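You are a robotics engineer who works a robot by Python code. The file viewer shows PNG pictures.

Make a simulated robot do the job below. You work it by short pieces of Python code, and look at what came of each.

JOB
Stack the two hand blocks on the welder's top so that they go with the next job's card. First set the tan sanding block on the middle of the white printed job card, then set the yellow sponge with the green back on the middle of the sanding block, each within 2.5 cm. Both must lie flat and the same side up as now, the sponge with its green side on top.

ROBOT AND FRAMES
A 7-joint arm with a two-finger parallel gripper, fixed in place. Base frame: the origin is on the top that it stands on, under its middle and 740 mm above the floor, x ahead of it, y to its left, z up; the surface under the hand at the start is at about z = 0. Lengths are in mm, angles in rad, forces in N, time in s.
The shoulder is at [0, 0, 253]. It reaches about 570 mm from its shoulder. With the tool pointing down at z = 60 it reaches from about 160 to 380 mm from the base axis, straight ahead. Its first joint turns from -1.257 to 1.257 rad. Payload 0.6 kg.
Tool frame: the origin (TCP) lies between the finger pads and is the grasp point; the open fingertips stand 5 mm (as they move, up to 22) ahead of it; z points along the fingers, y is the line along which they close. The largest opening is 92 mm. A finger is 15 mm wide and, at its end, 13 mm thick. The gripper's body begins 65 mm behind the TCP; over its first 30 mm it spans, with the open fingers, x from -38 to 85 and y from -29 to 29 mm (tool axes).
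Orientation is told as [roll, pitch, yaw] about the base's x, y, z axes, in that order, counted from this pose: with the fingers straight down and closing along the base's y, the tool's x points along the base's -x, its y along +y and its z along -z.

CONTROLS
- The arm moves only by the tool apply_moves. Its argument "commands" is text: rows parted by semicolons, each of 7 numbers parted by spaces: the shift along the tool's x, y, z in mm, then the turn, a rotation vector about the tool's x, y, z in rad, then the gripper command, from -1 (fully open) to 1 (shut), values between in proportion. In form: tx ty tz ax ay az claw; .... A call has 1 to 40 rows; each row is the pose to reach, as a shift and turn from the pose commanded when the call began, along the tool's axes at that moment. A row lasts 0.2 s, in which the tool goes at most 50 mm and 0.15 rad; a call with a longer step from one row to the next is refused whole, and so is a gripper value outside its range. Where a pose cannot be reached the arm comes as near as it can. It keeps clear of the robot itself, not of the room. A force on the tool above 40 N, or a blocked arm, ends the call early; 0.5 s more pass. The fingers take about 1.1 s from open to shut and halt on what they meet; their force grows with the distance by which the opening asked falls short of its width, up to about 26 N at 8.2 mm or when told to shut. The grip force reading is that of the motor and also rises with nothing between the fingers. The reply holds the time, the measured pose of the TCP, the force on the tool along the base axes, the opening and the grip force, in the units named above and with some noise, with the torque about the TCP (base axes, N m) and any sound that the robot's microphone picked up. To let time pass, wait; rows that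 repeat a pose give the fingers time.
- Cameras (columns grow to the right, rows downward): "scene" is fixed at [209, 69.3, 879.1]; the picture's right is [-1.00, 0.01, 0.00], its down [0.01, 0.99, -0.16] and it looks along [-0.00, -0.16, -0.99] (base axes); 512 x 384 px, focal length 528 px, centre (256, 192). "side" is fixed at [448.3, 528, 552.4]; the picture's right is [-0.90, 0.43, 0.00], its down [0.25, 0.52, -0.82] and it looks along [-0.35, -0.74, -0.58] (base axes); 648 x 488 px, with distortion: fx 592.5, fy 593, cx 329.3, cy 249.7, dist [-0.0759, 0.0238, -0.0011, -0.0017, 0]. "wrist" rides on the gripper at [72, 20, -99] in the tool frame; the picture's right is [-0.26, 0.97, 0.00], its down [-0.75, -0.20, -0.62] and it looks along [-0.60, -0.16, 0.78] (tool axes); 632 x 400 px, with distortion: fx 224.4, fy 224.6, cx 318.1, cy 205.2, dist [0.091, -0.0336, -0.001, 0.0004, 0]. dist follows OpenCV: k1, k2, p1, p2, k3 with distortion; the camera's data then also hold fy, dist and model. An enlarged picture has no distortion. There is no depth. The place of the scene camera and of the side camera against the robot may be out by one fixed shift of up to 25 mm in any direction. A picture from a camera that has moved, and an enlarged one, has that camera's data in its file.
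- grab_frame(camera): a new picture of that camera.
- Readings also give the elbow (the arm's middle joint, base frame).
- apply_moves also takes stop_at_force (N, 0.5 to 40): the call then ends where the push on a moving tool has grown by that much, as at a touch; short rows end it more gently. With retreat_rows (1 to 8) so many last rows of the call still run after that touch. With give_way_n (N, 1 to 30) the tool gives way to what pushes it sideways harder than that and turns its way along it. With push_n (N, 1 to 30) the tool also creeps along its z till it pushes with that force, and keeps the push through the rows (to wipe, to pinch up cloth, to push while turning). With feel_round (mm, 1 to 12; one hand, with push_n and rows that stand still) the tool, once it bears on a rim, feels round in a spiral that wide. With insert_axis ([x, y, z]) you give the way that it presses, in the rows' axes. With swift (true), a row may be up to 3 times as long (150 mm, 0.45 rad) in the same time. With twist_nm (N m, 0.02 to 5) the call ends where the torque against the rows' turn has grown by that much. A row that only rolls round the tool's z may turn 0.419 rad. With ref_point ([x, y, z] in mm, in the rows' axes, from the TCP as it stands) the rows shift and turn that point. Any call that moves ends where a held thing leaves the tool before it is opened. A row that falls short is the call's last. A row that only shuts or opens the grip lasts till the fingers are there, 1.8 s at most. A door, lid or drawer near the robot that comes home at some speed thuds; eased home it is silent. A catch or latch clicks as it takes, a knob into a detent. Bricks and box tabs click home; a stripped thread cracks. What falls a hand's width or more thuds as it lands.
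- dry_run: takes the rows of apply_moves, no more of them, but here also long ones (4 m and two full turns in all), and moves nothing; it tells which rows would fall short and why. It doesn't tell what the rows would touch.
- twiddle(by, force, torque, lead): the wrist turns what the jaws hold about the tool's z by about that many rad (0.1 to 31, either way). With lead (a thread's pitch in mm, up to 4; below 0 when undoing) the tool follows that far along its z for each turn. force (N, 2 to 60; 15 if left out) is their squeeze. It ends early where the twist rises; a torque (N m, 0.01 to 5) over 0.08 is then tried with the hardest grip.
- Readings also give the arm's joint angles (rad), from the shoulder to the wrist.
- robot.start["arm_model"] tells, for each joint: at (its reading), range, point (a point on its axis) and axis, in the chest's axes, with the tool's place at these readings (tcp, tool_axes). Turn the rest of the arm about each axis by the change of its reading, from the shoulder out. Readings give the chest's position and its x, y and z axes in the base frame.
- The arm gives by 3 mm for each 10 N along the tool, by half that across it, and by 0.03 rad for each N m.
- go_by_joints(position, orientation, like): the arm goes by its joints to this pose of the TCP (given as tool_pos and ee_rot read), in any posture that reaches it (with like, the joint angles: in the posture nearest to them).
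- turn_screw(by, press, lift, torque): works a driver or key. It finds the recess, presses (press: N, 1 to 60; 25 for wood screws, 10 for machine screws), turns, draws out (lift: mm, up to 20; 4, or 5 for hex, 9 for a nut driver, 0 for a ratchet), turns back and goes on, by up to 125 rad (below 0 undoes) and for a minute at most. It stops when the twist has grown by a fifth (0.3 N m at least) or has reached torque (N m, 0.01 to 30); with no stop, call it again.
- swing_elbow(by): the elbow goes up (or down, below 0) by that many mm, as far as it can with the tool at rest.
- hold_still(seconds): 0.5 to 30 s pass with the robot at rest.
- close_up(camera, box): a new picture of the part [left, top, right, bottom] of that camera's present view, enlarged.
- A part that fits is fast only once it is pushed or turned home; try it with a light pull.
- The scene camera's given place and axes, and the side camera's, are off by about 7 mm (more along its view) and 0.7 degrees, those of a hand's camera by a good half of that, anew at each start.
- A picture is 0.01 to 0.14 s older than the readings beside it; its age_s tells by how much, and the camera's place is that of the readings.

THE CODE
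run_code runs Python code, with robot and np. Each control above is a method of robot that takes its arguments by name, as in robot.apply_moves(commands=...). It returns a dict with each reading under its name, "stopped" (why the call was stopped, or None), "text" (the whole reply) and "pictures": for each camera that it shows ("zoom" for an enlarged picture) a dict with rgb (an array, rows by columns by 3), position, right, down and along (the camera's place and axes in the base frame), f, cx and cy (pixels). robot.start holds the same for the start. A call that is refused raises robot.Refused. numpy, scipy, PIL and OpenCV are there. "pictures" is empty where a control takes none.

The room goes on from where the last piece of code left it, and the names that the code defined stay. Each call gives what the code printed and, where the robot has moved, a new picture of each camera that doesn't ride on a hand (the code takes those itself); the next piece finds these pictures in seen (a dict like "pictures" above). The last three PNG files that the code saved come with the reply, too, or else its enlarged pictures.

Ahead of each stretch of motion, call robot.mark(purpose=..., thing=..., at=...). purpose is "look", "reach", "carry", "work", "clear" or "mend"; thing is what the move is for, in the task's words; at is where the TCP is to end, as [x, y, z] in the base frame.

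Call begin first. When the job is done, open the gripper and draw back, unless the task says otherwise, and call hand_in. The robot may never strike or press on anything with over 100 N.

Request:
begin()

```text
The code runs in /workdir/runs/start0.
t: 0.0
tool_pos: [254.5, -146.1, 233.8]
ee_rot: [0.0, 0.001, 0.001]
ft_force: [0.2, -1.2, -0.2]
wrist_torque: [-0.02, 0.02, 0.0]
opening: 92.1
grip_force: 0.2
joint angles: [0.518, 0.447, 0.0, 1.232, -0.002, 1.463, -0.518]
elbow: [89.9, -52.0, 415.7]
chest position: [0.4, -0.6, 253.7]
chest axes: [[1.0, 0.0, 0.0], [0.0, 1.0, 0.0], [0.0, 0.0, 1.0]]
at 0 s; pictures: scene, side
```

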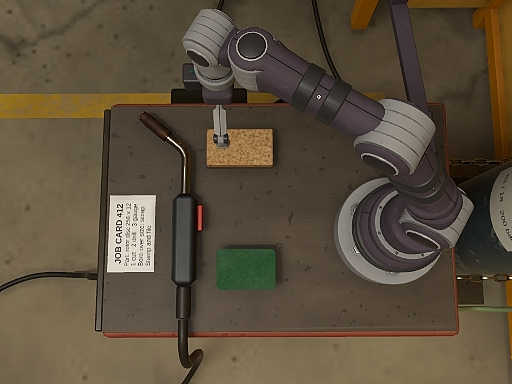

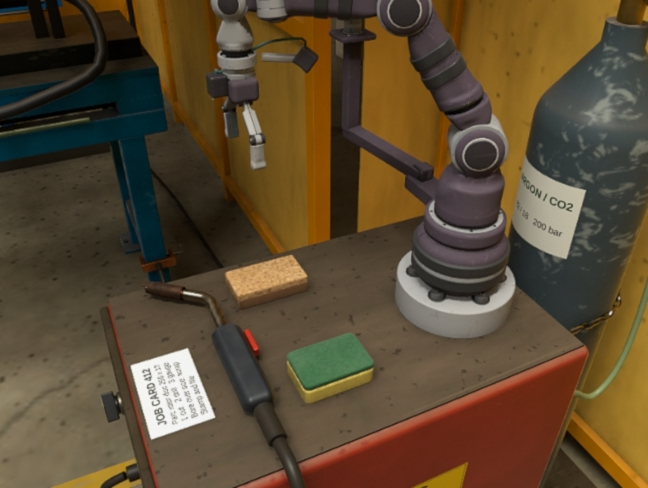

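```python
from PIL import Image
print(robot.start.keys())
print(robot.start['arm_model'])
for k,p in robot.start['pictures'].items():
    print(k,{a:b for a,b in p.items() if a!='rgb'})
z1=robot.close_up(camera='scene',box=[90,90,310,310])
z2=robot.close_up(camera='side',box=[100,230,400,460])
w=robot.grab_frame(camera='wrist')
print(z1['pictures'].keys())
for r in (z1,z2,w):
    for k,p in r['pictures'].items():
        print(k,p['rgb'].shape,{a:b for a,b in p.items() if a!='rgb'})
Image.fromarray(z1['pictures']['zoom']['rgb']).save('a.png')
Image.fromarray(z2['pictures']['zoom']['rgb']).save('b.png')
Image.fromarray(w['pictures']['wrist']['rgb']).save('c.png')
```

```text
dict_keys(['stopped', 'text', 't', 'tool_pos', 'ee_rot', 'ft_force', 'wrist_torque', 'opening', 'grip_force', 'joint angles', 'elbow', 'chest position', 'chest axes', 'pictures', 'arm_model'])
{'at': [0.51924, 0.44663, -0.00035, 1.23238, -0.00105, 1.46259, -0.51854], 'range': [[-1.20428, 1.20428], [-1.46608, 2.05949], [-2.56563, 2.56563], [0.03491, 2.56563], [-1.46608, 1.46608], [-2.00713, 2.00713], [-3.00197, 3.00197]], 'point': [[0.0, 0.0, -103.0], [0.0, 0.0, 0.0], [21.4, -12.2, 51.4], [88.9, -50.8, 161.6], [214.4, -122.6, 168.7], [255.1, -145.8, 163.6], [255.1, -145.8, 105.6]], 'axis': [[0.0, 0.0, -1.0], [0.4962, 0.8682, 0.0], [0.375, -0.2143, 0.9019], [0.4964, 0.8681, -0.0001], [-0.0938, 0.0534, -0.9942], [0.4955, 0.8686, 0.0], [0.0, 0.0, -1.0]], 'slides': [False, False, False, False, False, False, False], 'tcp': [255.1, -145.8, -20.4], 'tool_axes': [[-1.0, -0.0001, 0.0], [-0.0001, 1.0, 0.0], [0.0, 0.0, -1.0]]}
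scene {'position': array([209. ,  69.3, 879.1]), 'right': array([-1.   ,  0.009,  0.   ]), 'down': array([ 0.0089,  0.9876, -0.1568]), 'along': array([-0.0014, -0.1568, -0.9876]), 'f': 527.5, 'cx': 256.0, 'cy': 192.0, 'age_s': 0.106}
wrist {'position': array([ 183.6, -126.6,  331.4]), 'right': array([0.2612, 0.9653, 0.0014]), 'down': array([ 0.7524, -0.2044,  0.6261]), 'along': array([ 0.6047, -0.1625, -0.7797]), 'f': 224.4, 'cx': 318.1, 'cy': 205.2, 'fy': 224.6, 'dist': array([ 0.091 , -0.0336, -0.001 ,  0.0004,  0.    ]), 'model': 'radial', 'age_s': 0.038}
side {'position': array([448.3, 528. , 552.4]), 'right': array([-0.9045,  0.4264,  0.    ]), 'down': array([ 0.2465,  0.5229, -0.816 ]), 'along': array([-0.3479, -0.7381, -0.5781]), 'f': 592.5, 'cx': 329.3, 'cy': 249.7, 'fy': 593.0, 'dist': array([-0.0759,  0.0238, -0.0011, -0.0017,  0.    ]), 'model': 'radial', 'age_s': 0.076}
dict_keys(['zoom'])
zoom (384, 512, 3) {'position': array([209. ,  69.3, 879.1]), 'right': array([-1.   ,  0.009,  0.   ]), 'down': array([ 0.0089,  0.9876, -0.1568]), 'along': array([-0.0014, -0.1568, -0.9876]), 'f': 920.8, 'cx': 353.7, 'cy': 178.0, 'age_s': 0.106}
zoom (488, 648, 3) {'position': array([448.3, 528. , 552.4]), 'right': array([-0.9045,  0.4264,  0.    ]), 'down': array([ 0.2465,  0.5229, -0.816 ]), 'along': array([-0.3479, -0.7381, -0.5781]), 'f': 1233.5, 'cx': 492.3, 'cy': 41.0, 'age_s': 0.076}
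wrist (400, 632, 3) {'position': array([ 183.6, -126.6,  331.4]), 'right': array([0.2612, 0.9653, 0.0014]), 'down': array([ 0.7524, -0.2044,  0.6261]), 'along': array([ 0.6047, -0.1625, -0.7797]), 'f': 224.4, 'cx': 318.1, 'cy': 205.2, 'fy': 224.6, 'dist': array([ 0.091 , -0.0336, -0.001 ,  0.0004,  0.    ]), 'model': 'radial', 'age_s': 0.038}
at 0 s; pictures: a.png, b.png, c.png
```

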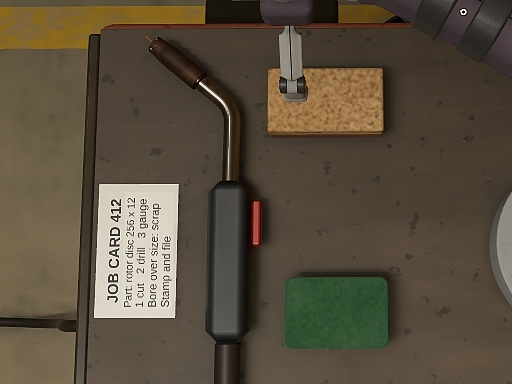

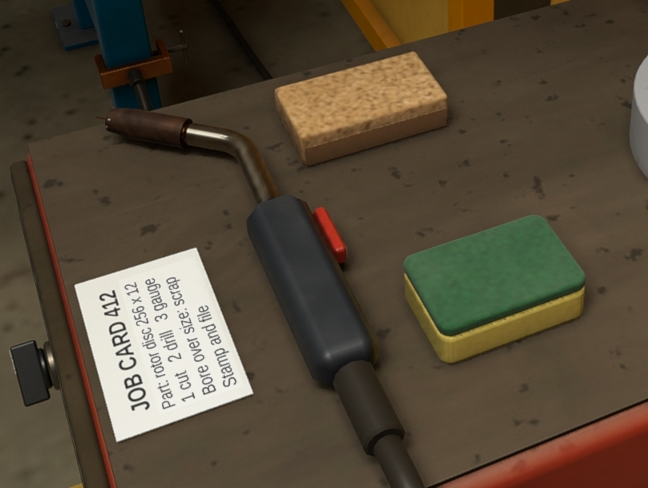

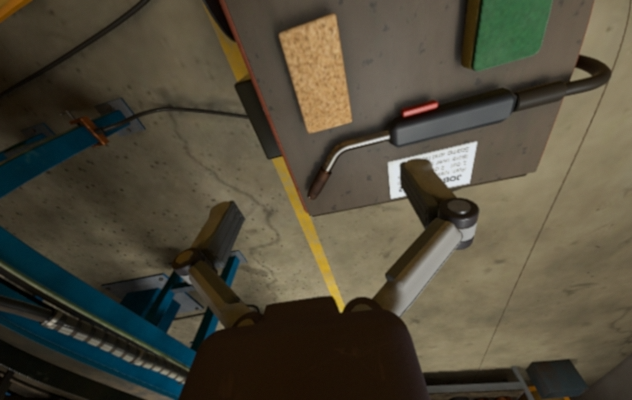

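```python
import cv2
Z={}
def zoom(name,cam,box):
    r=robot.close_up(camera=cam,box=box); p=r['pictures']['zoom']; Z[name]=p
    return p
def save(p,fn,s=2):
    im=Image.fromarray(p['rgb']); im=im.resize((im.width*s,im.height*s),Image.LANCZOS); im.save(fn)
save(zoom('sb','side',[215,245,320,320]),'a.png')
save(zoom('cb','scene',[195,115,285,180]),'b.png')
save(zoom('wb','wrist',[220,5,430,140]),'c.png')
for k,p in Z.items(): print(k,p['rgb'].shape,p['f'],p['cx'],p['cy'])
```

```text
sb (488, 648, 3) 3643.3 705.1 41.4
cb (384, 512, 3) 3001.0 347.0 445.2
wb (396, 632, 3) 692.0 295.9 589.0
at 0 s; pictures: a.png, b.png, c.png
```

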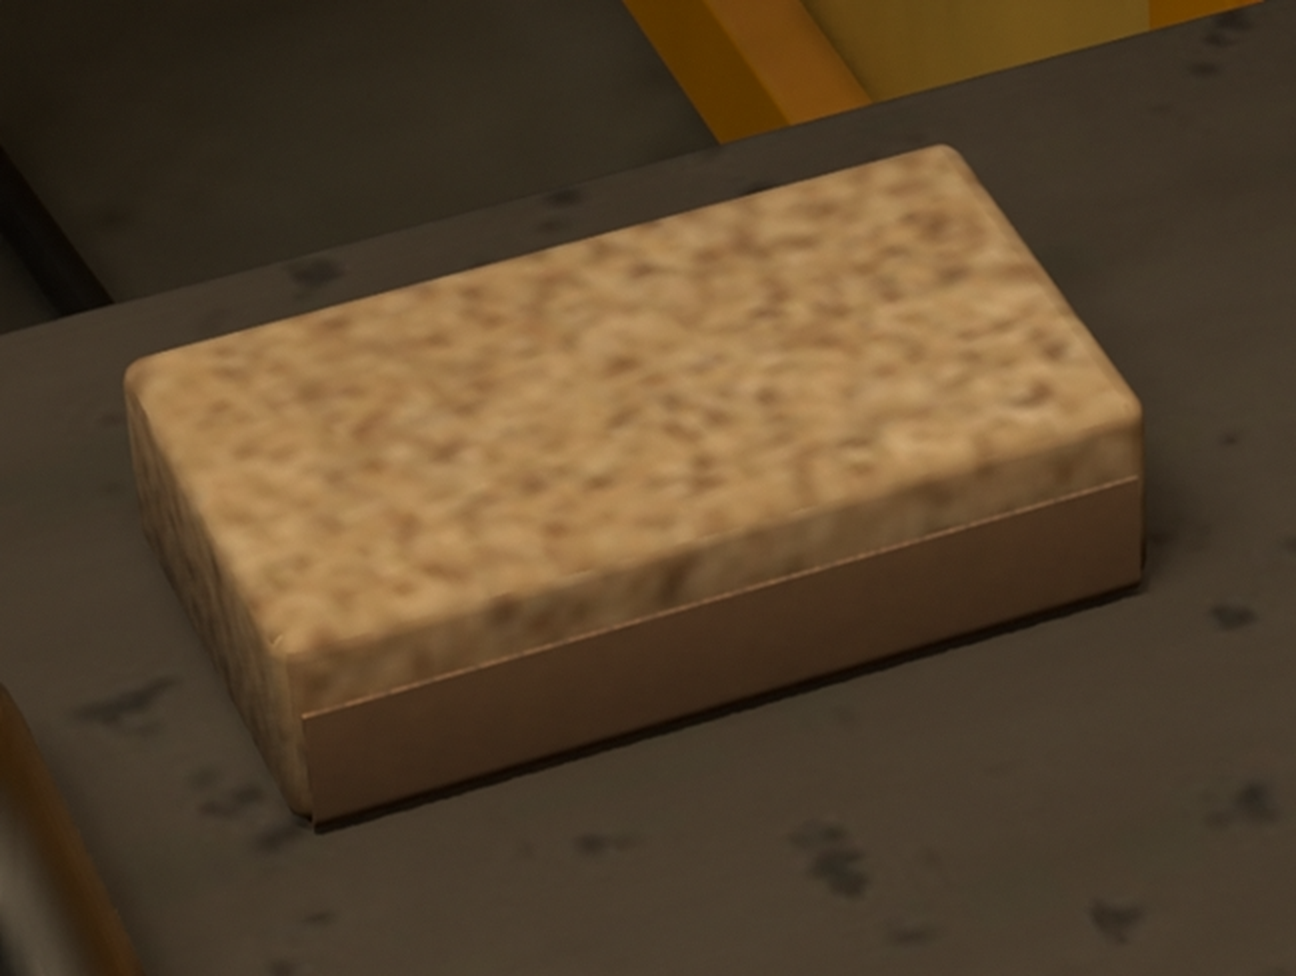

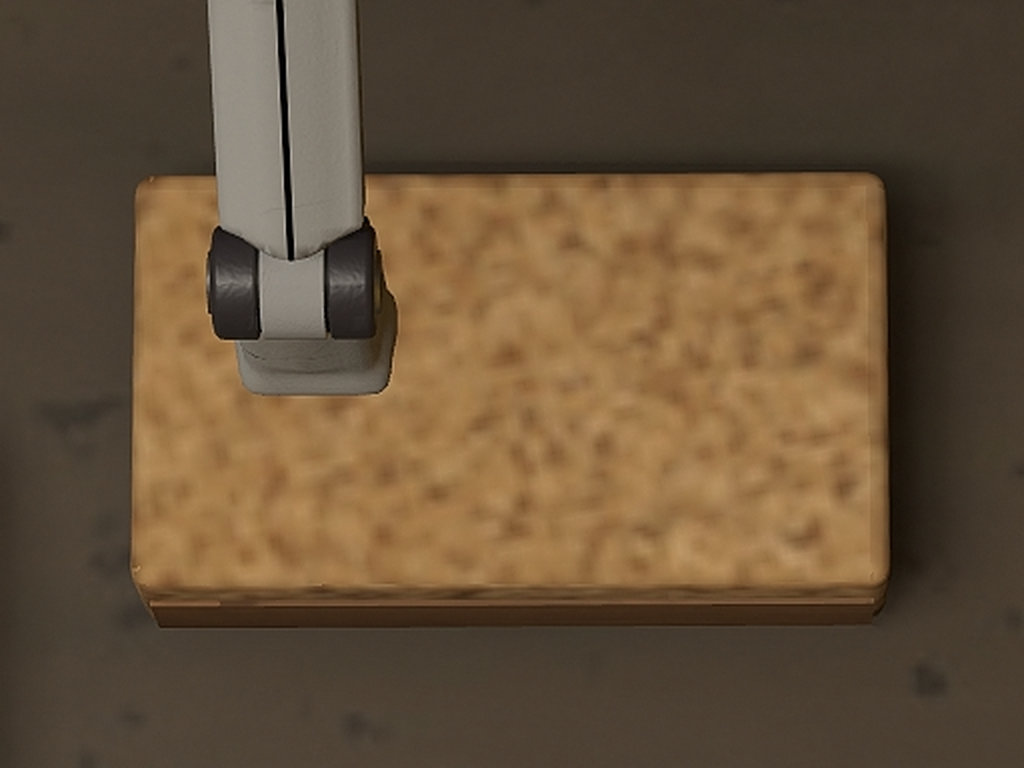

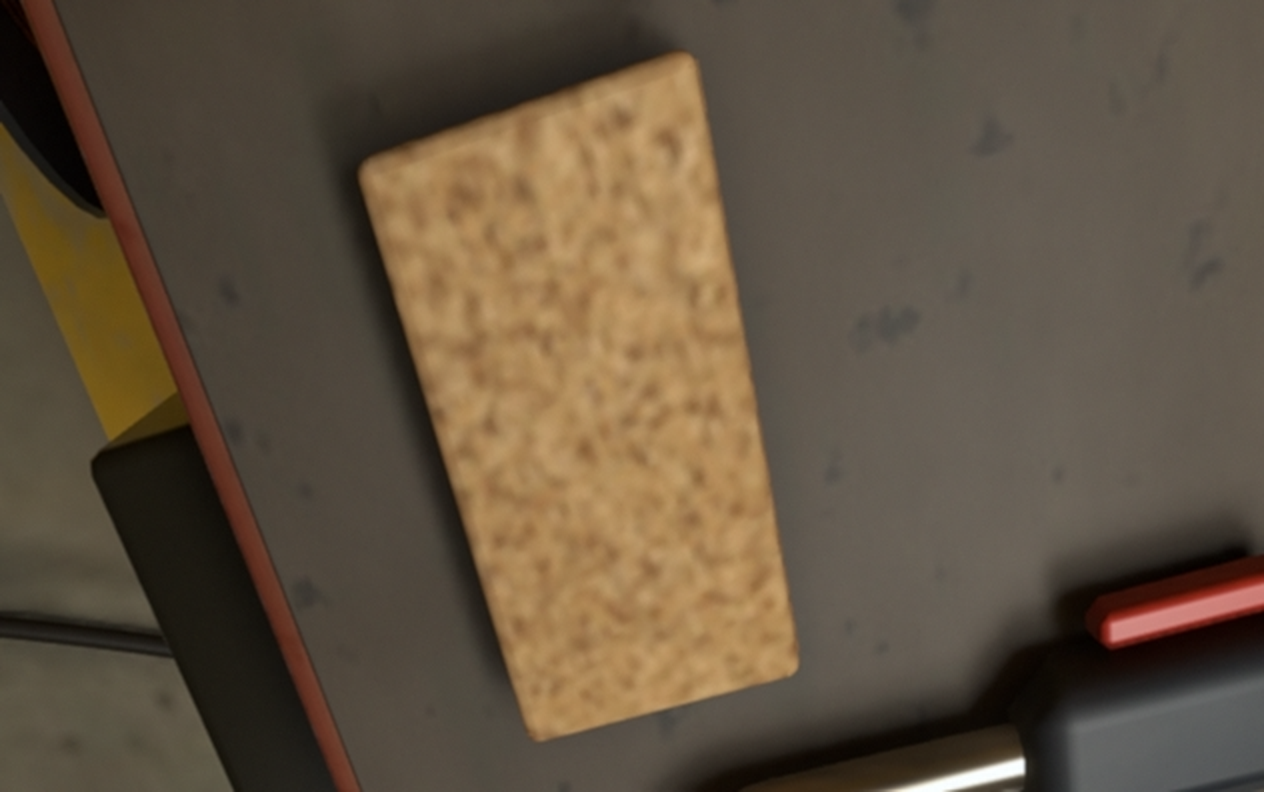

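```python
save(zoom('ss','side',[275,325,385,410]),'a.png')
save(zoom('cs','scene',[200,235,290,302]),'b.png')
save(zoom('ws','wrist',[420,0,580,100]),'c.png')
```

```text
at 0 s; pictures: a.png, b.png, c.png
```

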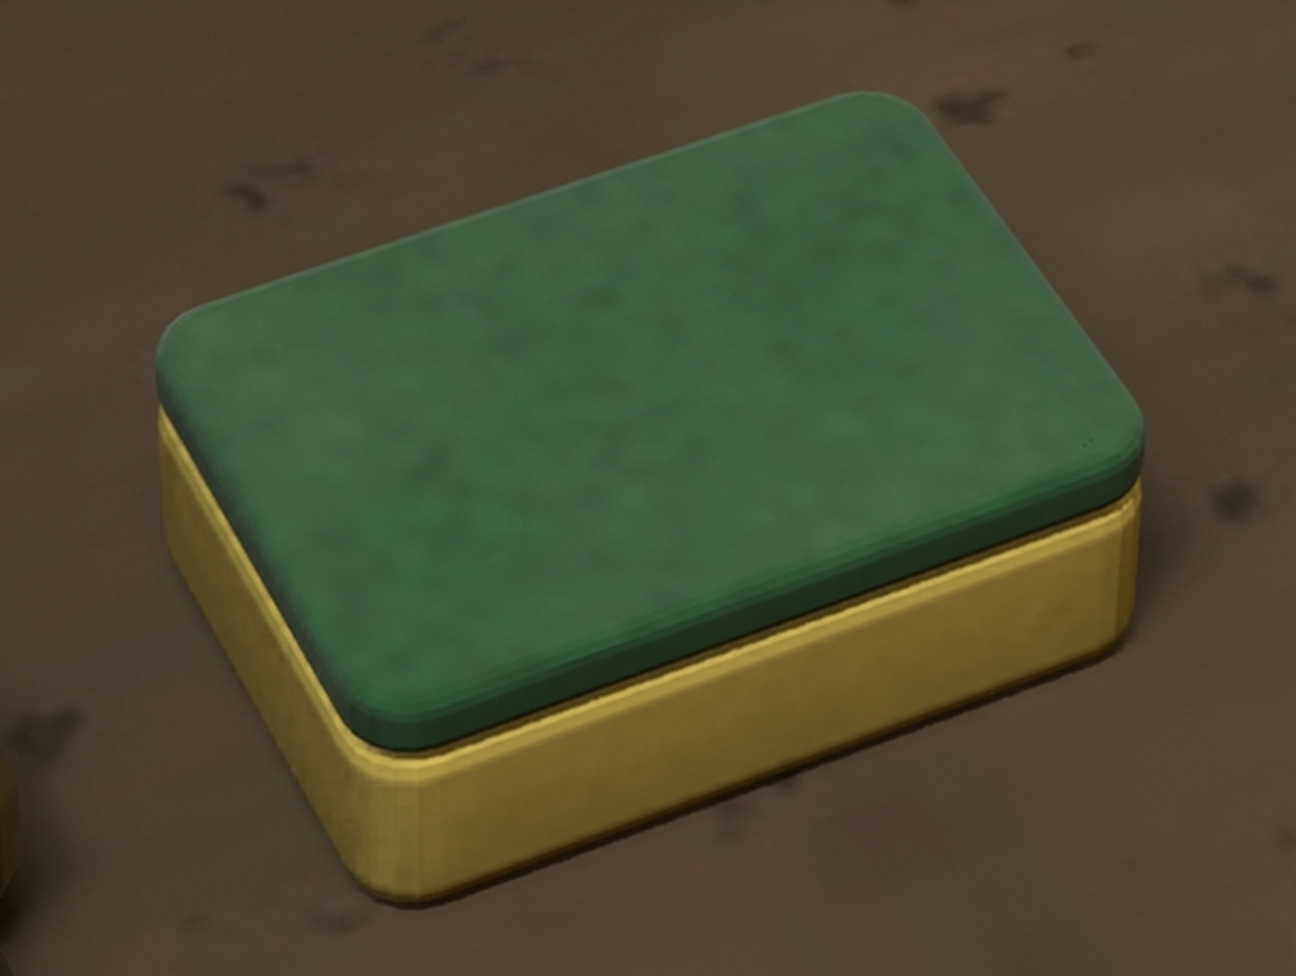

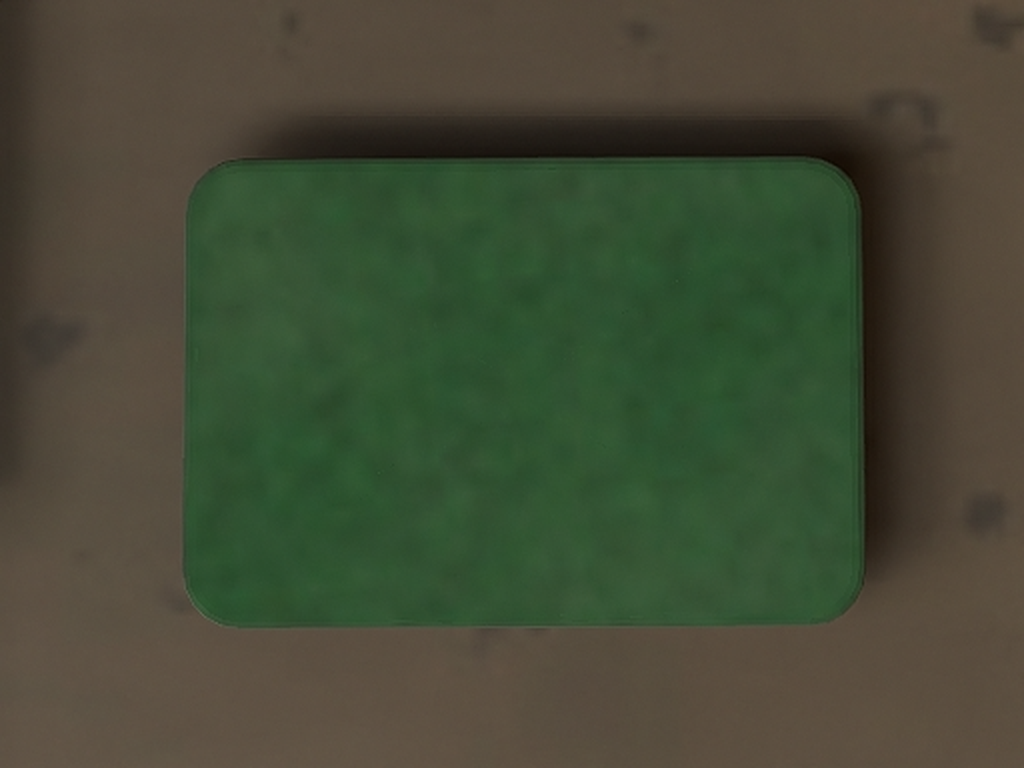

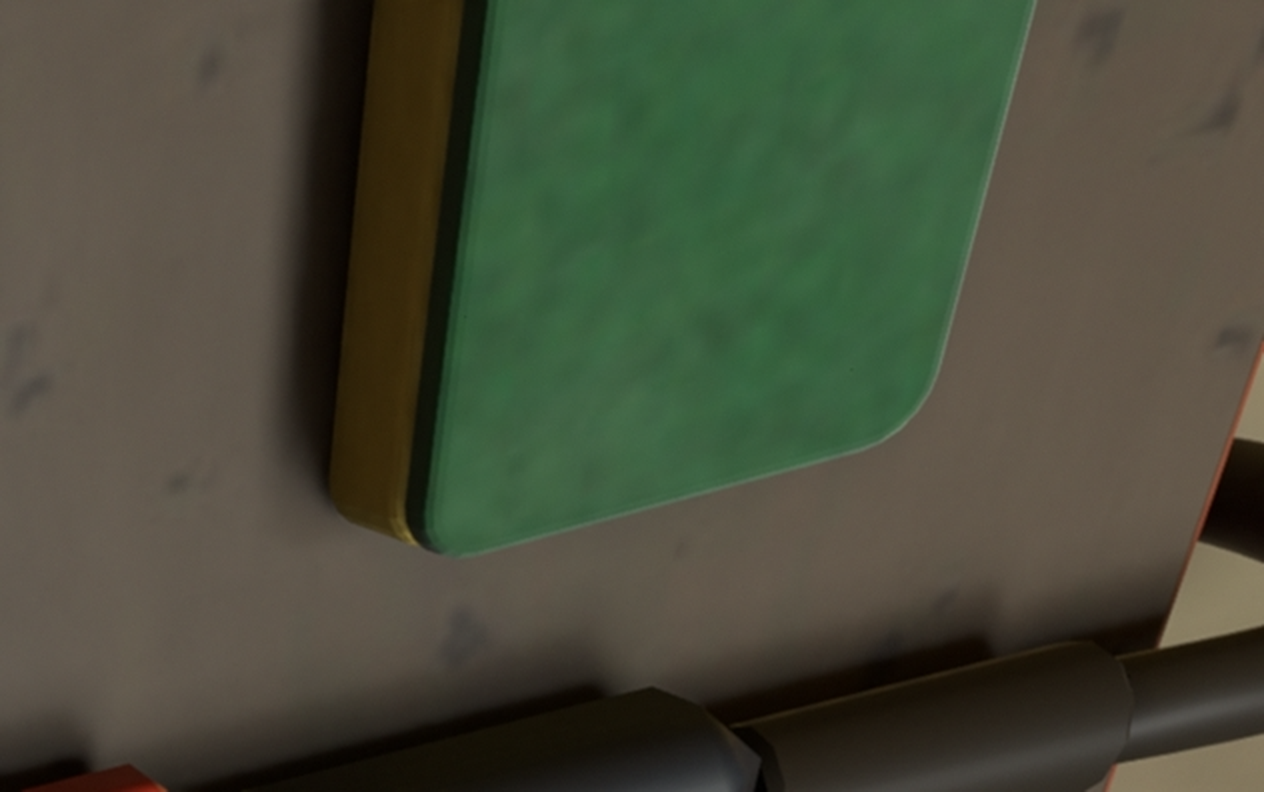

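```python
save(zoom('sc','side',[105,340,245,445]),'a.png')
save(zoom('cc','scene',[75,185,205,282]),'b.png')
save(zoom('wc','wrist',[360,120,510,215]),'c.png')
```

```text
at 0 s; pictures: a.png, b.png, c.png
```

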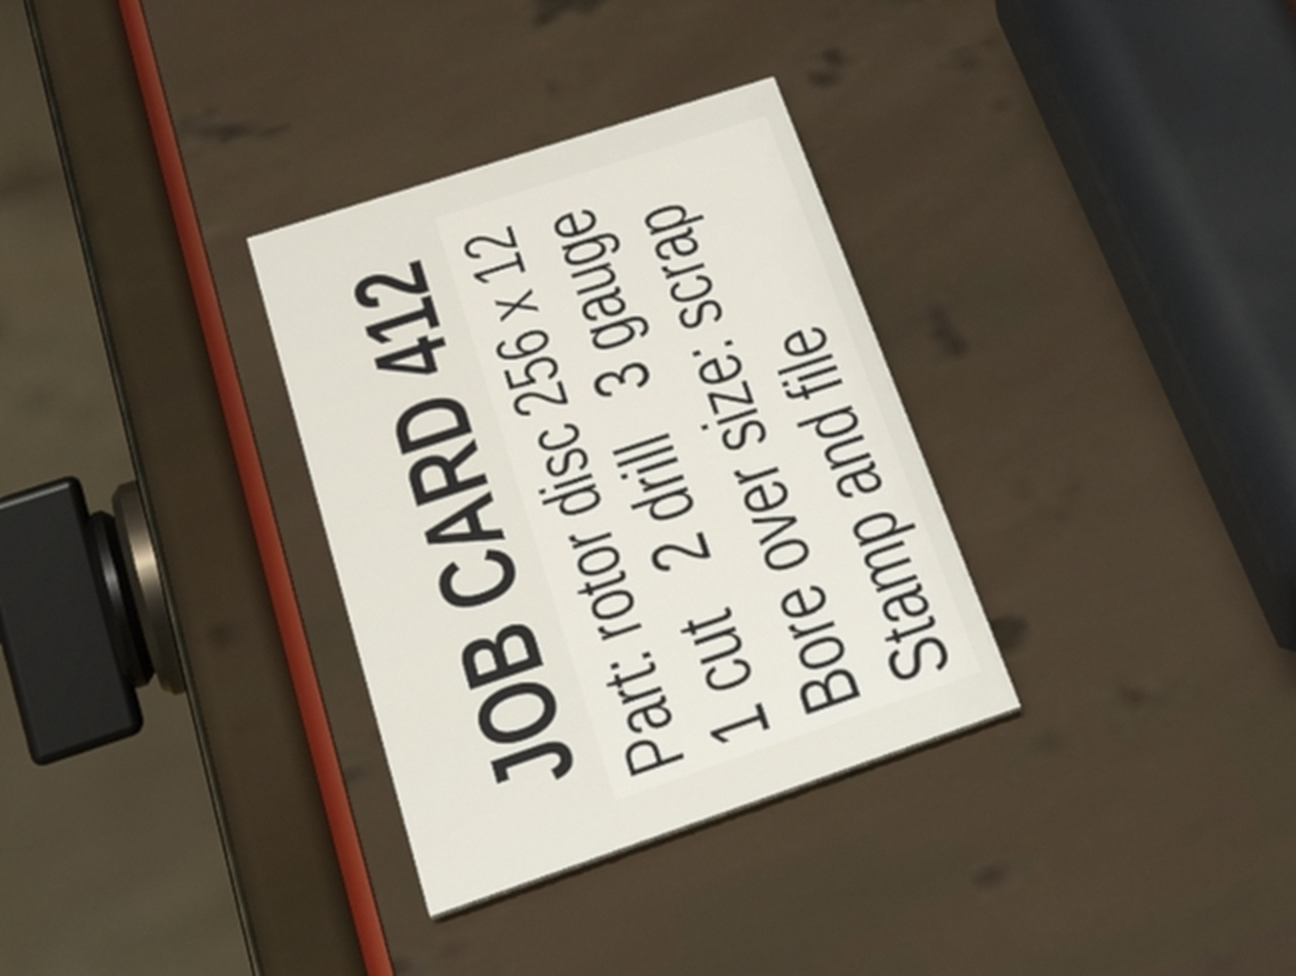

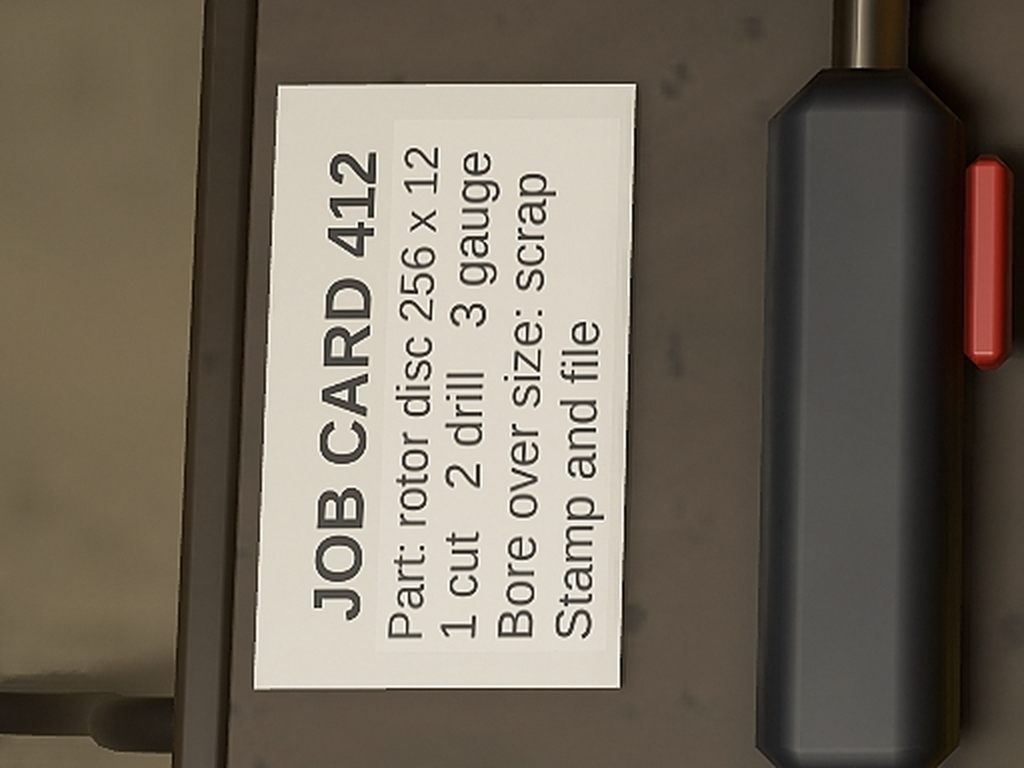

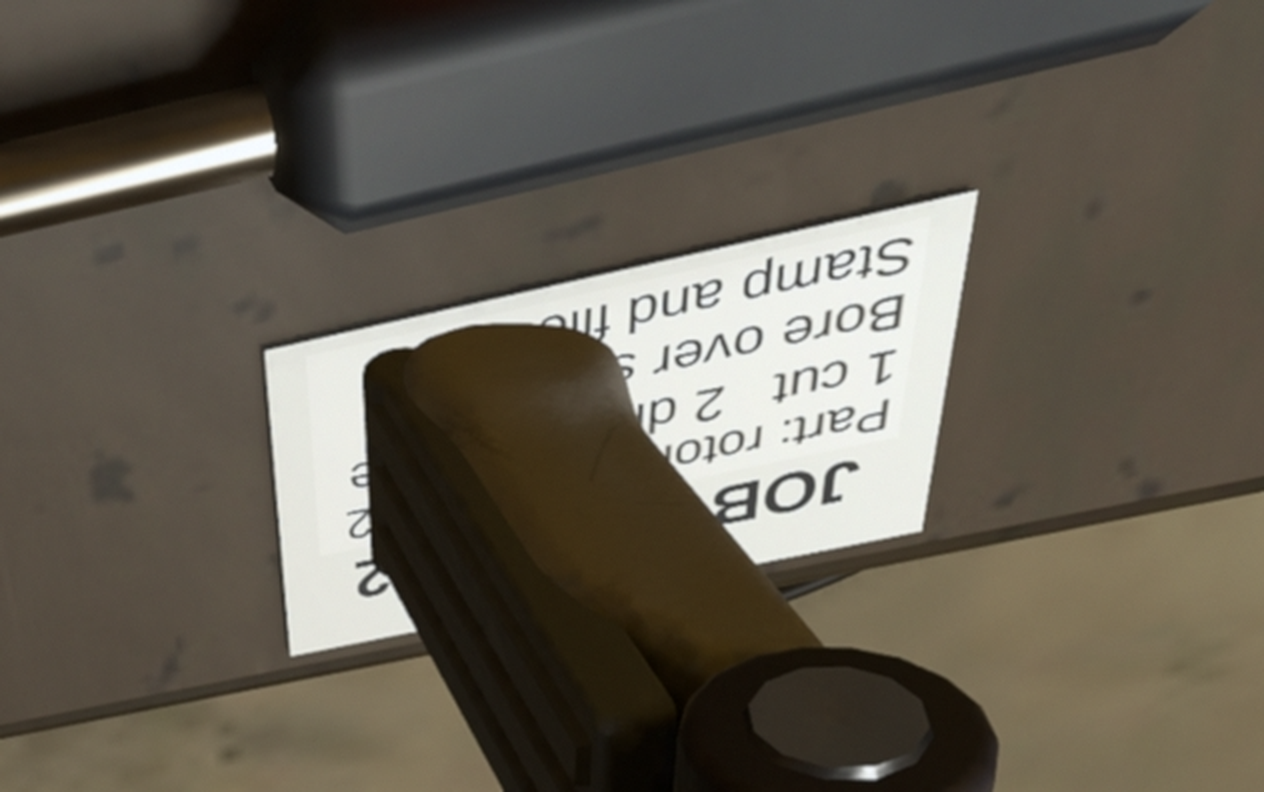

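```python
save(zoom('sbase','side',[380,230,530,345]),'a.png')
save(zoom('cbase','scene',[315,170,475,290]),'b.png')
save(zoom('sg','side',[160,30,350,175]),'c.png')
```

```text
at 0 s; pictures: a.png, b.png, c.png
```

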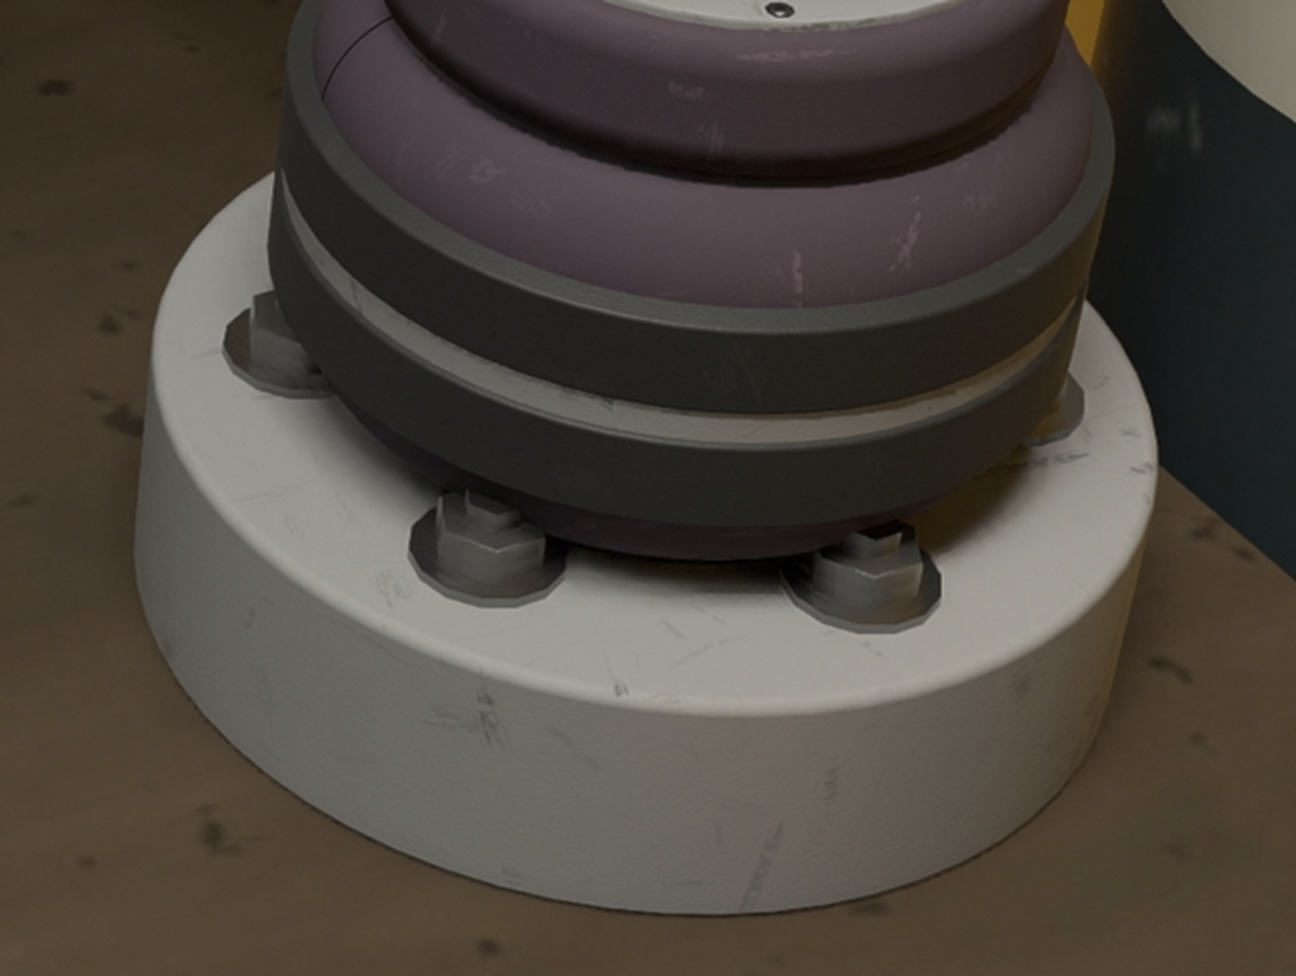

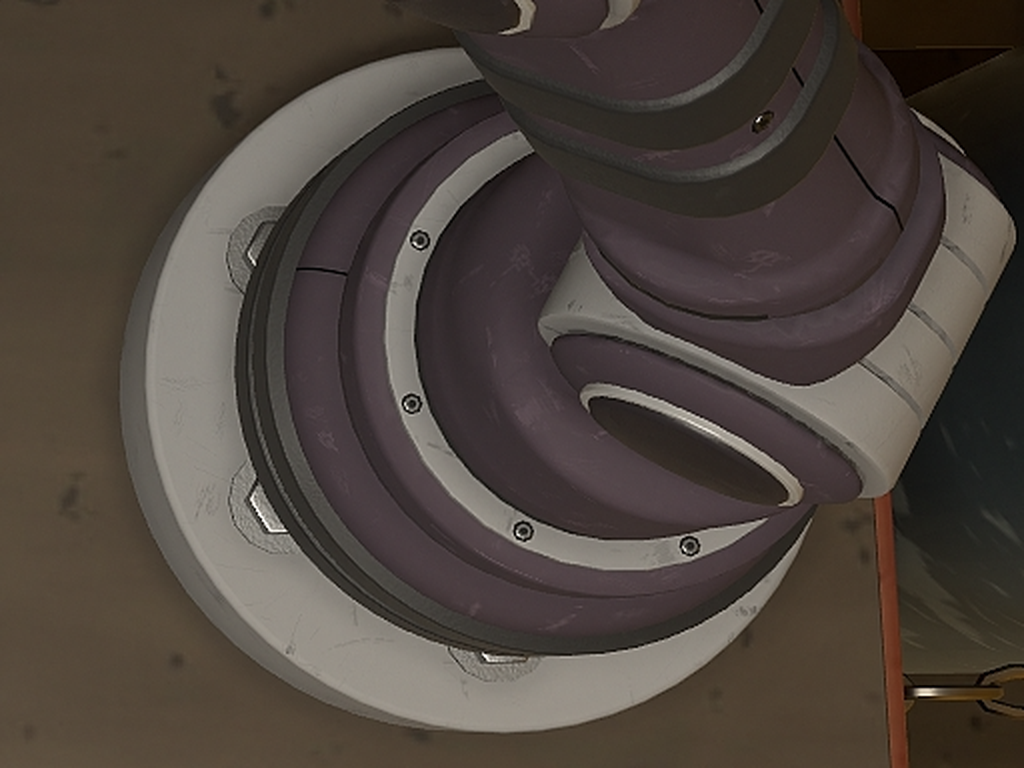

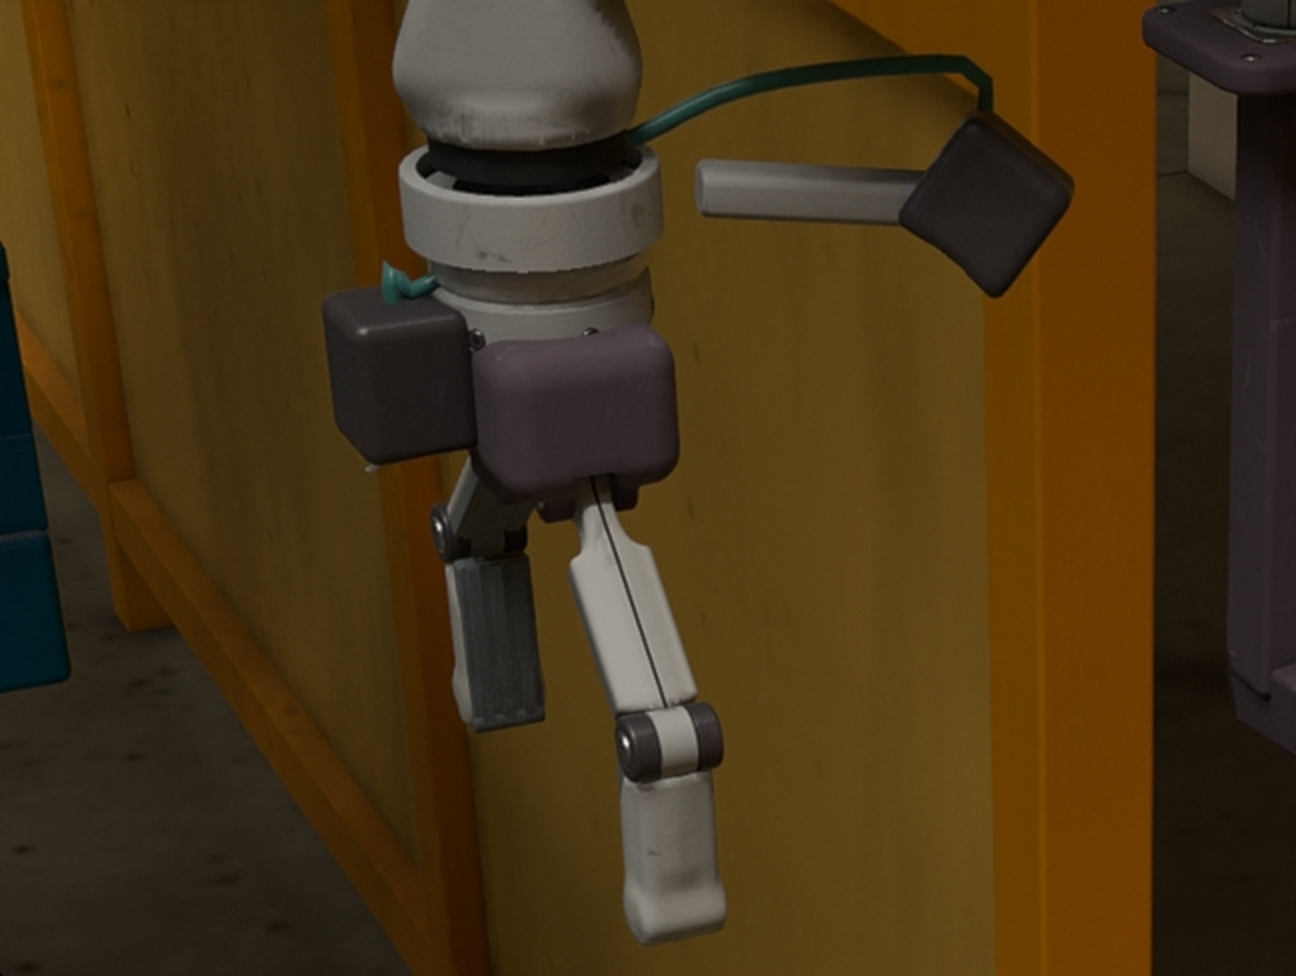

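```python
from scipy.optimize import least_squares
from scipy.spatial.transform import Rotation as Rot
camof=lambda n:{'s':0,'c':1,'w':2}[n[0]]
def cam(n,C):
    p=Z[n]; c=C[camof(n)]
    R=np.array([p['right'],p['down'],p['along']]).T
    R=Rot.from_rotvec(c[3:]).as_matrix()@R
    return np.array(p['position'])+c[:3],R,p
def proj(n,X,C):
    o,R,p=cam(n,C); q=(np.asarray(X)-o)@R
    return 2*np.stack([p['f']*q[...,0]/q[...,2]+p['cx'],p['f']*q[...,1]/q[...,2]+p['cy']],-1)
def onz(n,uv,z,C):
    o,R,p=cam(n,C); d=R@np.array([(uv[0]/2-p['cx'])/p['f'],(uv[1]/2-p['cy'])/p['f'],1]); return o+d*(z-o[2])/d[2]
obs={
'A':(1,{'sc':(774,77),'cc':(636,84),'wc':(264,350)}),
'B':(1,{'sc':(247,239),'cc':(278,85),'wc':(289,656)}),
'C':(1,{'sc':(432,917),'cc':(254,689),'wc':(922,531)}),
'D':(1,{'sc':(1020,707),'cc':(620,687),'wc':(978,190)}),
'b1':(None,{'sb':(952,140),'cb':(885,172),'wb':(356,163)}),
'b2':(None,{'sb':(118,364),'cb':(136,177),'wb':(531,745)}),
'b3':(None,{'sb':(285,660),'cb':(132,590),'wb':(801,674)}),
'b4':(None,{'sb':(1146,410),'cb':(890,586),'wb':(695,46)}),
'bb3':(0,{'sb':(316,832),'cb':(160,627)}),
'bb4':(0,{'sb':(1141,590),'cb':(872,624)}),
'p1':(0,{'sc':(826,68),'cc':(675,78),'wc':(253,307)}),
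'p2':(0,{'sc':(946,332),'cc':(676,356),'wc':(574,230)}),
'p3':(0,{'sb':(848,860),'wb':(887,325)}),
'p4':(0,{'ss':(45,735),'cs':(52,340),'ws':(462,637)}),
'p5':(0,{'sb':(1231,615),'cb':(931,680)}),
'p6':(0,{'ss':(1235,500),'cs':(985,511)}),
}
C0=np.zeros((3,6))
for k,(z,o) in obs.items():
    print(k,[ (n,onz(n,uv,25 if z is None else z,C0)[:2].round(1).tolist()) for n,uv in o.items()])
rim0=[('sbase',u) for u in [(160,655),(200,715),(300,797),(400,848),(500,884),(620,908),(730,914),(850,903),(950,869),(1030,815),(1085,738)]]+[('cbase',u) for u in [(120,390),(128,310),(133,490),(170,580),(230,650)]]
rim1=[('cbase',u) for u in [(440,48),(350,70),(270,115),(146,380),(160,480),(210,590),(300,680),(500,732),(600,717),(700,666),(780,580)]]+[('sbase',u) for u in [(200,232),(250,187),(160,300),(1120,340),(1150,415)]]
keys=list(obs)
def res(v):
    C=v[:18].reshape(3,6); S=v[18:21]; R0,H=v[21:23]; P=v[23:].reshape(-1,3); r=[]
    for i,k in enumerate(keys):
        z,o=obs[k]
        if z is not None: r.append((P[i,2]-z)/0.5)
        for n,uv in o.items(): r+=list((proj(n,P[i],C)-uv)/(2 if k in 'ABCD' else 6))
    for n,uv in rim0: r.append((np.linalg.norm(onz(n,uv,0,C)[:2])-R0)/0.8)
    for n,uv in rim1: r.append((np.linalg.norm(onz(n,uv,H,C)[:2])-R0)/1.0)
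    r+=list(S/12)
    for j in (0,1): r+=list((C[j,:3]-S)/5)+list(C[j,3:]/0.009)
    r+=list(C[2,:3]/2.5)+list(C[2,3:]/0.005)
    return np.array(r)
P0=[onz(*list(obs[k][1].items())[0],25 if obs[k][0] is None else 0,C0) for k in keys]
s=least_squares(res,np.r_[np.zeros(21),85,40,np.ravel(P0)],x_scale='jac')
C=s.x[:18].reshape(3,6); print(C.round(4),s.x[18:23],s.cost,len(s.fun))
P=dict(zip(keys,s.x[23:].reshape(-1,3)))
for k in keys: print(k,P[k].round(1))
print(s.fun.round(1))
```

```text
A [('sc', [379.2, -53.0]), ('cc', [376.6, -65.8]), ('wc', [383.4, -63.2])]
B [('sc', [453.8, -53.1]), ('cc', [453.2, -66.3]), ('wc', [460.3, -63.5])]
C [('sc', [453.1, 71.5]), ('cc', [453.8, 61.3]), ('wc', [461.7, 65.6])]
D [('sc', [378.9, 71.3]), ('cc', [377.3, 61.6]), ('wc', [384.5, 65.5])]
b1 [('sb', [187.5, -158.5]), ('cb', [178.8, -172.9]), ('wb', [185.7, -170.4])]
b2 [('sb', [294.3, -158.5]), ('cb', [288.8, -173.1]), ('wb', [296.0, -170.9])]
b3 [('sb', [293.5, -97.7]), ('cb', [289.0, -111.2]), ('wb', [296.2, -109.0])]
b4 [('sb', [187.5, -98.4]), ('cb', [178.9, -110.8]), ('wb', [185.7, -108.4])]
bb3 [('sb', [292.5, -96.5]), ('cb', [287.1, -110.8])]
bb4 [('sb', [189.6, -96.2]), ('cb', [180.8, -110.3])]
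p1 [('sc', [371.8, -52.7]), ('cc', [368.5, -67.2]), ('wc', [374.1, -64.3])]
p2 [('sc', [370.0, 4.4]), ('cc', [367.1, -7.6]), ('wc', [373.9, -5.4])]
p3 [('sb', [239.2, -66.0]), ('wb', [239.5, -78.4])]
p4 [('ss', [298.1, 60.9]), ('cs', [293.8, 50.4]), ('ws', [300.0, 52.7])]
p5 [('sb', [181.8, -87.4]), ('cb', [172.1, -101.7])]
p6 [('ss', [166.8, 85.5]), ('cs', [158.8, 76.1])]
[[ 1.05443e+01  3.72630e+00  1.04055e+01 -3.90000e-03  5.60000e-03
  -5.80000e-03]
 [ 6.78850e+00  3.94500e-01 -9.11200e-01  3.00000e-04  2.30000e-03
   3.90000e-03]
 [ 1.38500e-01  2.90200e-01 -7.79400e-01 -4.30000e-03  2.90000e-03
   1.00000e-03]] [ 7.97422848  1.89582874  4.36796859 84.78919407 43.89454453] 16.753628364932922 151
A [381.5 -64.5   1.2]
B [457.9 -64.7   1.1]
C [458.   63.    1.2]
D [382.   63.    1.2]
b1 [ 184.8 -171.2   27.4]
b2 [ 294.3 -171.3   27.2]
b3 [ 294.  -109.7   26.6]
b4 [ 184.9 -109.7   27. ]
bb3 [ 292.4 -109.6    0. ]
bb4 [ 186.4 -109.6   -0. ]
p1 [ 3.735e+02 -6.530e+01 -2.000e-01]
p2 [ 3.722e+02 -6.400e+00 -1.000e-01]
p3 [ 2.379e+02 -7.890e+01 -1.000e-01]
p4 [298.8  51.4  -0.3]
p5 [ 1.781e+02 -1.009e+02 -1.000e-01]
p6 [164.   77.   -0.2]
[ 0.4  0.3  0.5  0.2 -0.3 -0.1  0.4  0.3  0.   0.4  0.3 -0.5  0.2  0.2
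  0.5 -0.5 -0.   0.2  0.3 -0.2 -0.7  0.4  0.2  0.  -0.3  0.3 -0.4 -0.
  0.  -0.  -0.2  0.2 -0.3 -0.   0.1  0.  -0.  -0.1  0.   0.1 -0.5 -0.
  0.3  0.   0.2 -0.3  0.4 -0.  -0.4 -0.  -0.1  0.1  0.  -0.1  0.   0.2
  0.1 -0.1  0.1 -0.1 -0.1  0.1 -0.4  0.3 -0.6  0.1  0.4  0.2  0.8 -0.3
  0.1 -0.4 -0.2 -0.1  0.5  0.1 -0.2 -0.6 -0.4  0.5 -0.7 -0.6  0.1 -0.7
 -0.3  0.1  0.6  0.2 -0.2  0.3 -0.5 -0.5  0.2 -0.4  0.1 -0.7 -0.4  0.5
  0.3  0.5 -0.4 -1.1 -0.7 -0.4  0.   1.   0.6 -0.3 -1.4 -1.1 -0.2 -0.6
  1.1  1.4  0.8  0.5  0.4 -0.8 -0.5  0.8  1.6 -0.5 -0.4 -0.2  0.2 -0.3
 -0.2 -0.1  0.5 -0.2  0.7  0.2  0.4  0.5  0.4  1.2 -0.4  0.6 -0.6 -0.2
 -0.3 -1.1  0.   0.3  0.4  0.1  0.1 -0.3 -0.9  0.6  0.2]
at 0 s; pictures: none, as the robot has not moved
```

```python
for h in (28,30,32,34):
    print(h,'scene',[onz('cs',uv,h-1,C)[:2].round(1).tolist() for uv in [(186,159),(860,155),(866,624),(183,629)]])
    print('  side far edge',[onz('ss',uv,h,C)[:2].round(1).tolist() for uv in [(210,303),(830,97),(940,140),(1120,380)]])
    print('  wrist',[onz('ws',uv,h,C)[:2].round(1).tolist() for uv in [(490,550),(860,451),(945,360),(1035,5)]])
print('sponge bottom',[onz('ss',uv,0,C)[:2].round(1).tolist() for uv in [(450,902),(1100,661),(180,572),(345,865)]])
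for h in (0,15,25,35):
    print('torch',h,[onz('cc',uv,h,C)[:2].round(1).tolist() for uv in [(769,122),(756,745),(962,122),(963,745),(815,112),(908,112)]], onz('sc',(997,15),h,C).round(1),onz('sc',(1280,645),h,C).round(1), onz('wc',(345,232),h,C).round(1))
def Rtool(r,p,y):
    return Rot.from_euler('xyz',[r,p,y]).as_matrix()@np.diag([-1.,1,-1])
cur={'p':np.array(robot.start['tool_pos'],float),'R':Rtool(0,0,0)}
def rows(poses):
    out=[]
    for p,R,g in poses:
        t=cur['R'].T@(np.array(p)-cur['p']); a=Rot.from_matrix(cur['R'].T@R).as_rotvec()
        out.append(' '.join('%.4f'%x for x in [*t,*a,g]))
    return '; '.join(out)
for yaw in (0,1.57,-1.57):
  for z in (15,20,45,60,80,100):
    r=robot.dry_run(commands=rows([([330,-60,100],Rtool(0,0,yaw/2),-1),([420,-1,z],Rtool(0,0,yaw),-1)]))
    print(yaw,z,r['text'])
```

```text
28 scene [[277.3, 26.7], [182.2, 26.6], [182.0, 91.8], [277.3, 92.0]]
  side far edge [[267.5, 25.5], [190.1, 25.4], [182.0, 37.2], [181.7, 79.3]]
  wrist [[277.5, 37.9], [277.8, 85.7], [269.0, 93.9], [231.1, 93.5]]
30 scene [[277.2, 26.8], [182.2, 26.7], [182.1, 91.7], [277.2, 91.9]]
  side far edge [[268.3, 27.4], [191.1, 27.3], [183.0, 39.0], [182.8, 81.0]]
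  wrist [[276.9, 36.8], [277.2, 84.3], [268.5, 92.5], [230.8, 92.1]]
32 scene [[277.0, 26.9], [182.3, 26.8], [182.2, 91.7], [277.0, 91.9]]
  side far edge [[269.0, 29.3], [192.1, 29.2], [184.0, 40.9], [183.8, 82.7]]
  wrist [[276.3, 35.7], [276.5, 82.9], [267.9, 91.0], [230.4, 90.6]]
34 scene [[276.9, 27.0], [182.4, 26.9], [182.3, 91.6], [276.9, 91.8]]
  side far edge [[269.7, 31.2], [193.1, 31.1], [185.1, 42.7], [184.8, 84.4]]
  wrist [[275.6, 34.6], [275.9, 81.5], [267.3, 89.6], [230.1, 89.2]]
sponge bottom [[268.7, 92.3], [190.0, 92.3], [276.8, 36.5], [276.8, 82.9]]
torch 0 [[353.3, -56.2], [353.4, 75.0], [312.1, -56.0], [310.3, 75.2], [343.5, -58.3], [323.7, -58.2]] [347.8 -64.5   0. ] [347.9  66.9   0. ] [361.3 -47.9   0. ]
torch 15 [[351.0, -54.0], [351.1, 74.9], [310.5, -53.8], [308.7, 75.1], [341.4, -56.1], [321.8, -56.0]] [350.8 -48.6  15. ] [350.9  79.3  15. ] [353.2 -51.5  15. ]
torch 25 [[349.4, -52.6], [349.5, 74.8], [309.4, -52.4], [307.6, 75.0], [339.9, -54.6], [320.6, -54.6]] [352.8 -38.1  25. ] [352.9  87.5  25. ] [347.9 -53.8  25. ]
torch 35 [[347.8, -51.2], [348.0, 74.8], [308.3, -51.0], [306.5, 75.0], [338.4, -53.2], [319.4, -53.1]] [354.7 -27.5  35. ] [354.8  95.8  35. ] [342.5 -56.2  35. ]
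0 15 would fall short: row 2 (row 2: the arm is stretched; short by 65.0 mm and 0.0 rad; no clear posture reaches the last pose from here; it does with the tool turned by [0.0, -0.524, 0.0] rad about the base axes)
0 20 would fall short: row 2 (row 2: the arm is stretched; short by 62.0 mm and 0.0 rad; no clear posture reaches the last pose from here; it does with the tool turned by [0.0, -0.524, 0.0] rad about the base axes)
0 45 would fall short: row 2 (row 2: the arm is stretched; short by 56.0 mm and 0.0 rad; no clear posture reaches the last pose from here; it does with the tool turned by [0.0, -0.524, 0.0] rad about the base axes)
0 60 would fall short: row 2 (row 2: the arm is stretched; short by 53.0 mm and 0.0 rad; no clear posture reaches the last pose from here; it does with the tool turned by [0.0, -0.524, 0.0] rad about the base axes)
0 80 would fall short: row 2 (row 2: the arm is stretched; short by 50.0 mm and 0.0 rad; no clear posture reaches the last pose from here; it does with the tool turned by [0.0, -0.524, 0.0] rad about the base axes)
0 100 would fall short: row 2 (row 2: the arm is stretched; short by 53.0 mm and 0.0 rad; no clear posture reaches the last pose from here; it does with the tool turned by [0.0, -0.524, 0.0] rad about the base axes)
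1.57 15 would fall short: row 2 (row 2: the arm is stretched; short by 58.0 mm and 0.332 rad; no clear posture reaches the last pose from here; it does with the tool turned by [0.0, -0.524, 0.0] rad about the base axes)
1.57 20 would fall short: row 2 (row 2: the arm is stretched; short by 57.0 mm and 0.332 rad; no clear posture reaches the last pose from here; it does with the tool turned by [0.0, -0.524, 0.0] rad about the base axes)
1.57 45 would fall short: row 2 (row 2: the arm is stretched; short by 51.0 mm and 0.332 rad; no clear posture reaches the last pose from here; it does with the tool turned by [0.0, -0.524, 0.0] rad about the base axes)
1.57 60 would fall short: row 2 (row 2: the arm is stretched; short by 49.0 mm and 0.332 rad; no clear posture reaches the last pose from here; it does with the tool turned by [0.0, -0.524, 0.0] rad about the base axes)
1.57 80 would fall short: row 2 (row 2: the arm is stretched; short by 47.0 mm and 0.332 rad; no clear posture reaches the last pose from here; it does with the tool turned by [0.0, -0.524, 0.0] rad about the base axes)
1.57 100 would fall short: row 2 (row 2: the arm is stretched; short by 49.0 mm and 0.349 rad; no clear posture reaches the last pose from here; it does with the tool turned by [0.0, -0.524, 0.0] rad about the base axes)
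-1.57 15 would fall short: row 2 (row 2: the arm is stretched; short by 58.0 mm and 0.332 rad; no clear posture reaches the last pose from here; it does with the tool turned by [0.0, -0.524, 0.0] rad about the base axes)
-1.57 20 would fall short: row 2 (row 2: the arm is stretched; short by 57.0 mm and 0.332 rad; no clear posture reaches the last pose from here; it does with the tool turned by [0.0, -0.524, 0.0] rad about the base axes)
-1.57 45 would fall short: row 2 (row 2: the arm is stretched; short by 51.0 mm and 0.332 rad; no clear posture reaches the last pose from here; it does with the tool turned by [0.0, -0.524, 0.0] rad about the base axes)
-1.57 60 would fall short: row 2 (row 2: the arm is stretched; short by 49.0 mm and 0.332 rad; no clear posture reaches the last pose from here; it does with the tool turned by [0.0, -0.524, 0.0] rad about the base axes)
-1.57 80 would fall short: row 2 (row 2: the arm is stretched; short by 47.0 mm and 0.332 rad; no clear posture reaches the last pose from here; it does with the tool turned by [0.0, -0.524, 0.0] rad about the base axes)
-1.57 100 would fall short: row 2 (row 2: the arm is stretched; short by 49.0 mm and 0.349 rad; no clear posture reaches the last pose from here; it does with the tool turned by [0.0, -0.524, 0.0] rad about the base axes)
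at 0 s; pictures: scene, side
```

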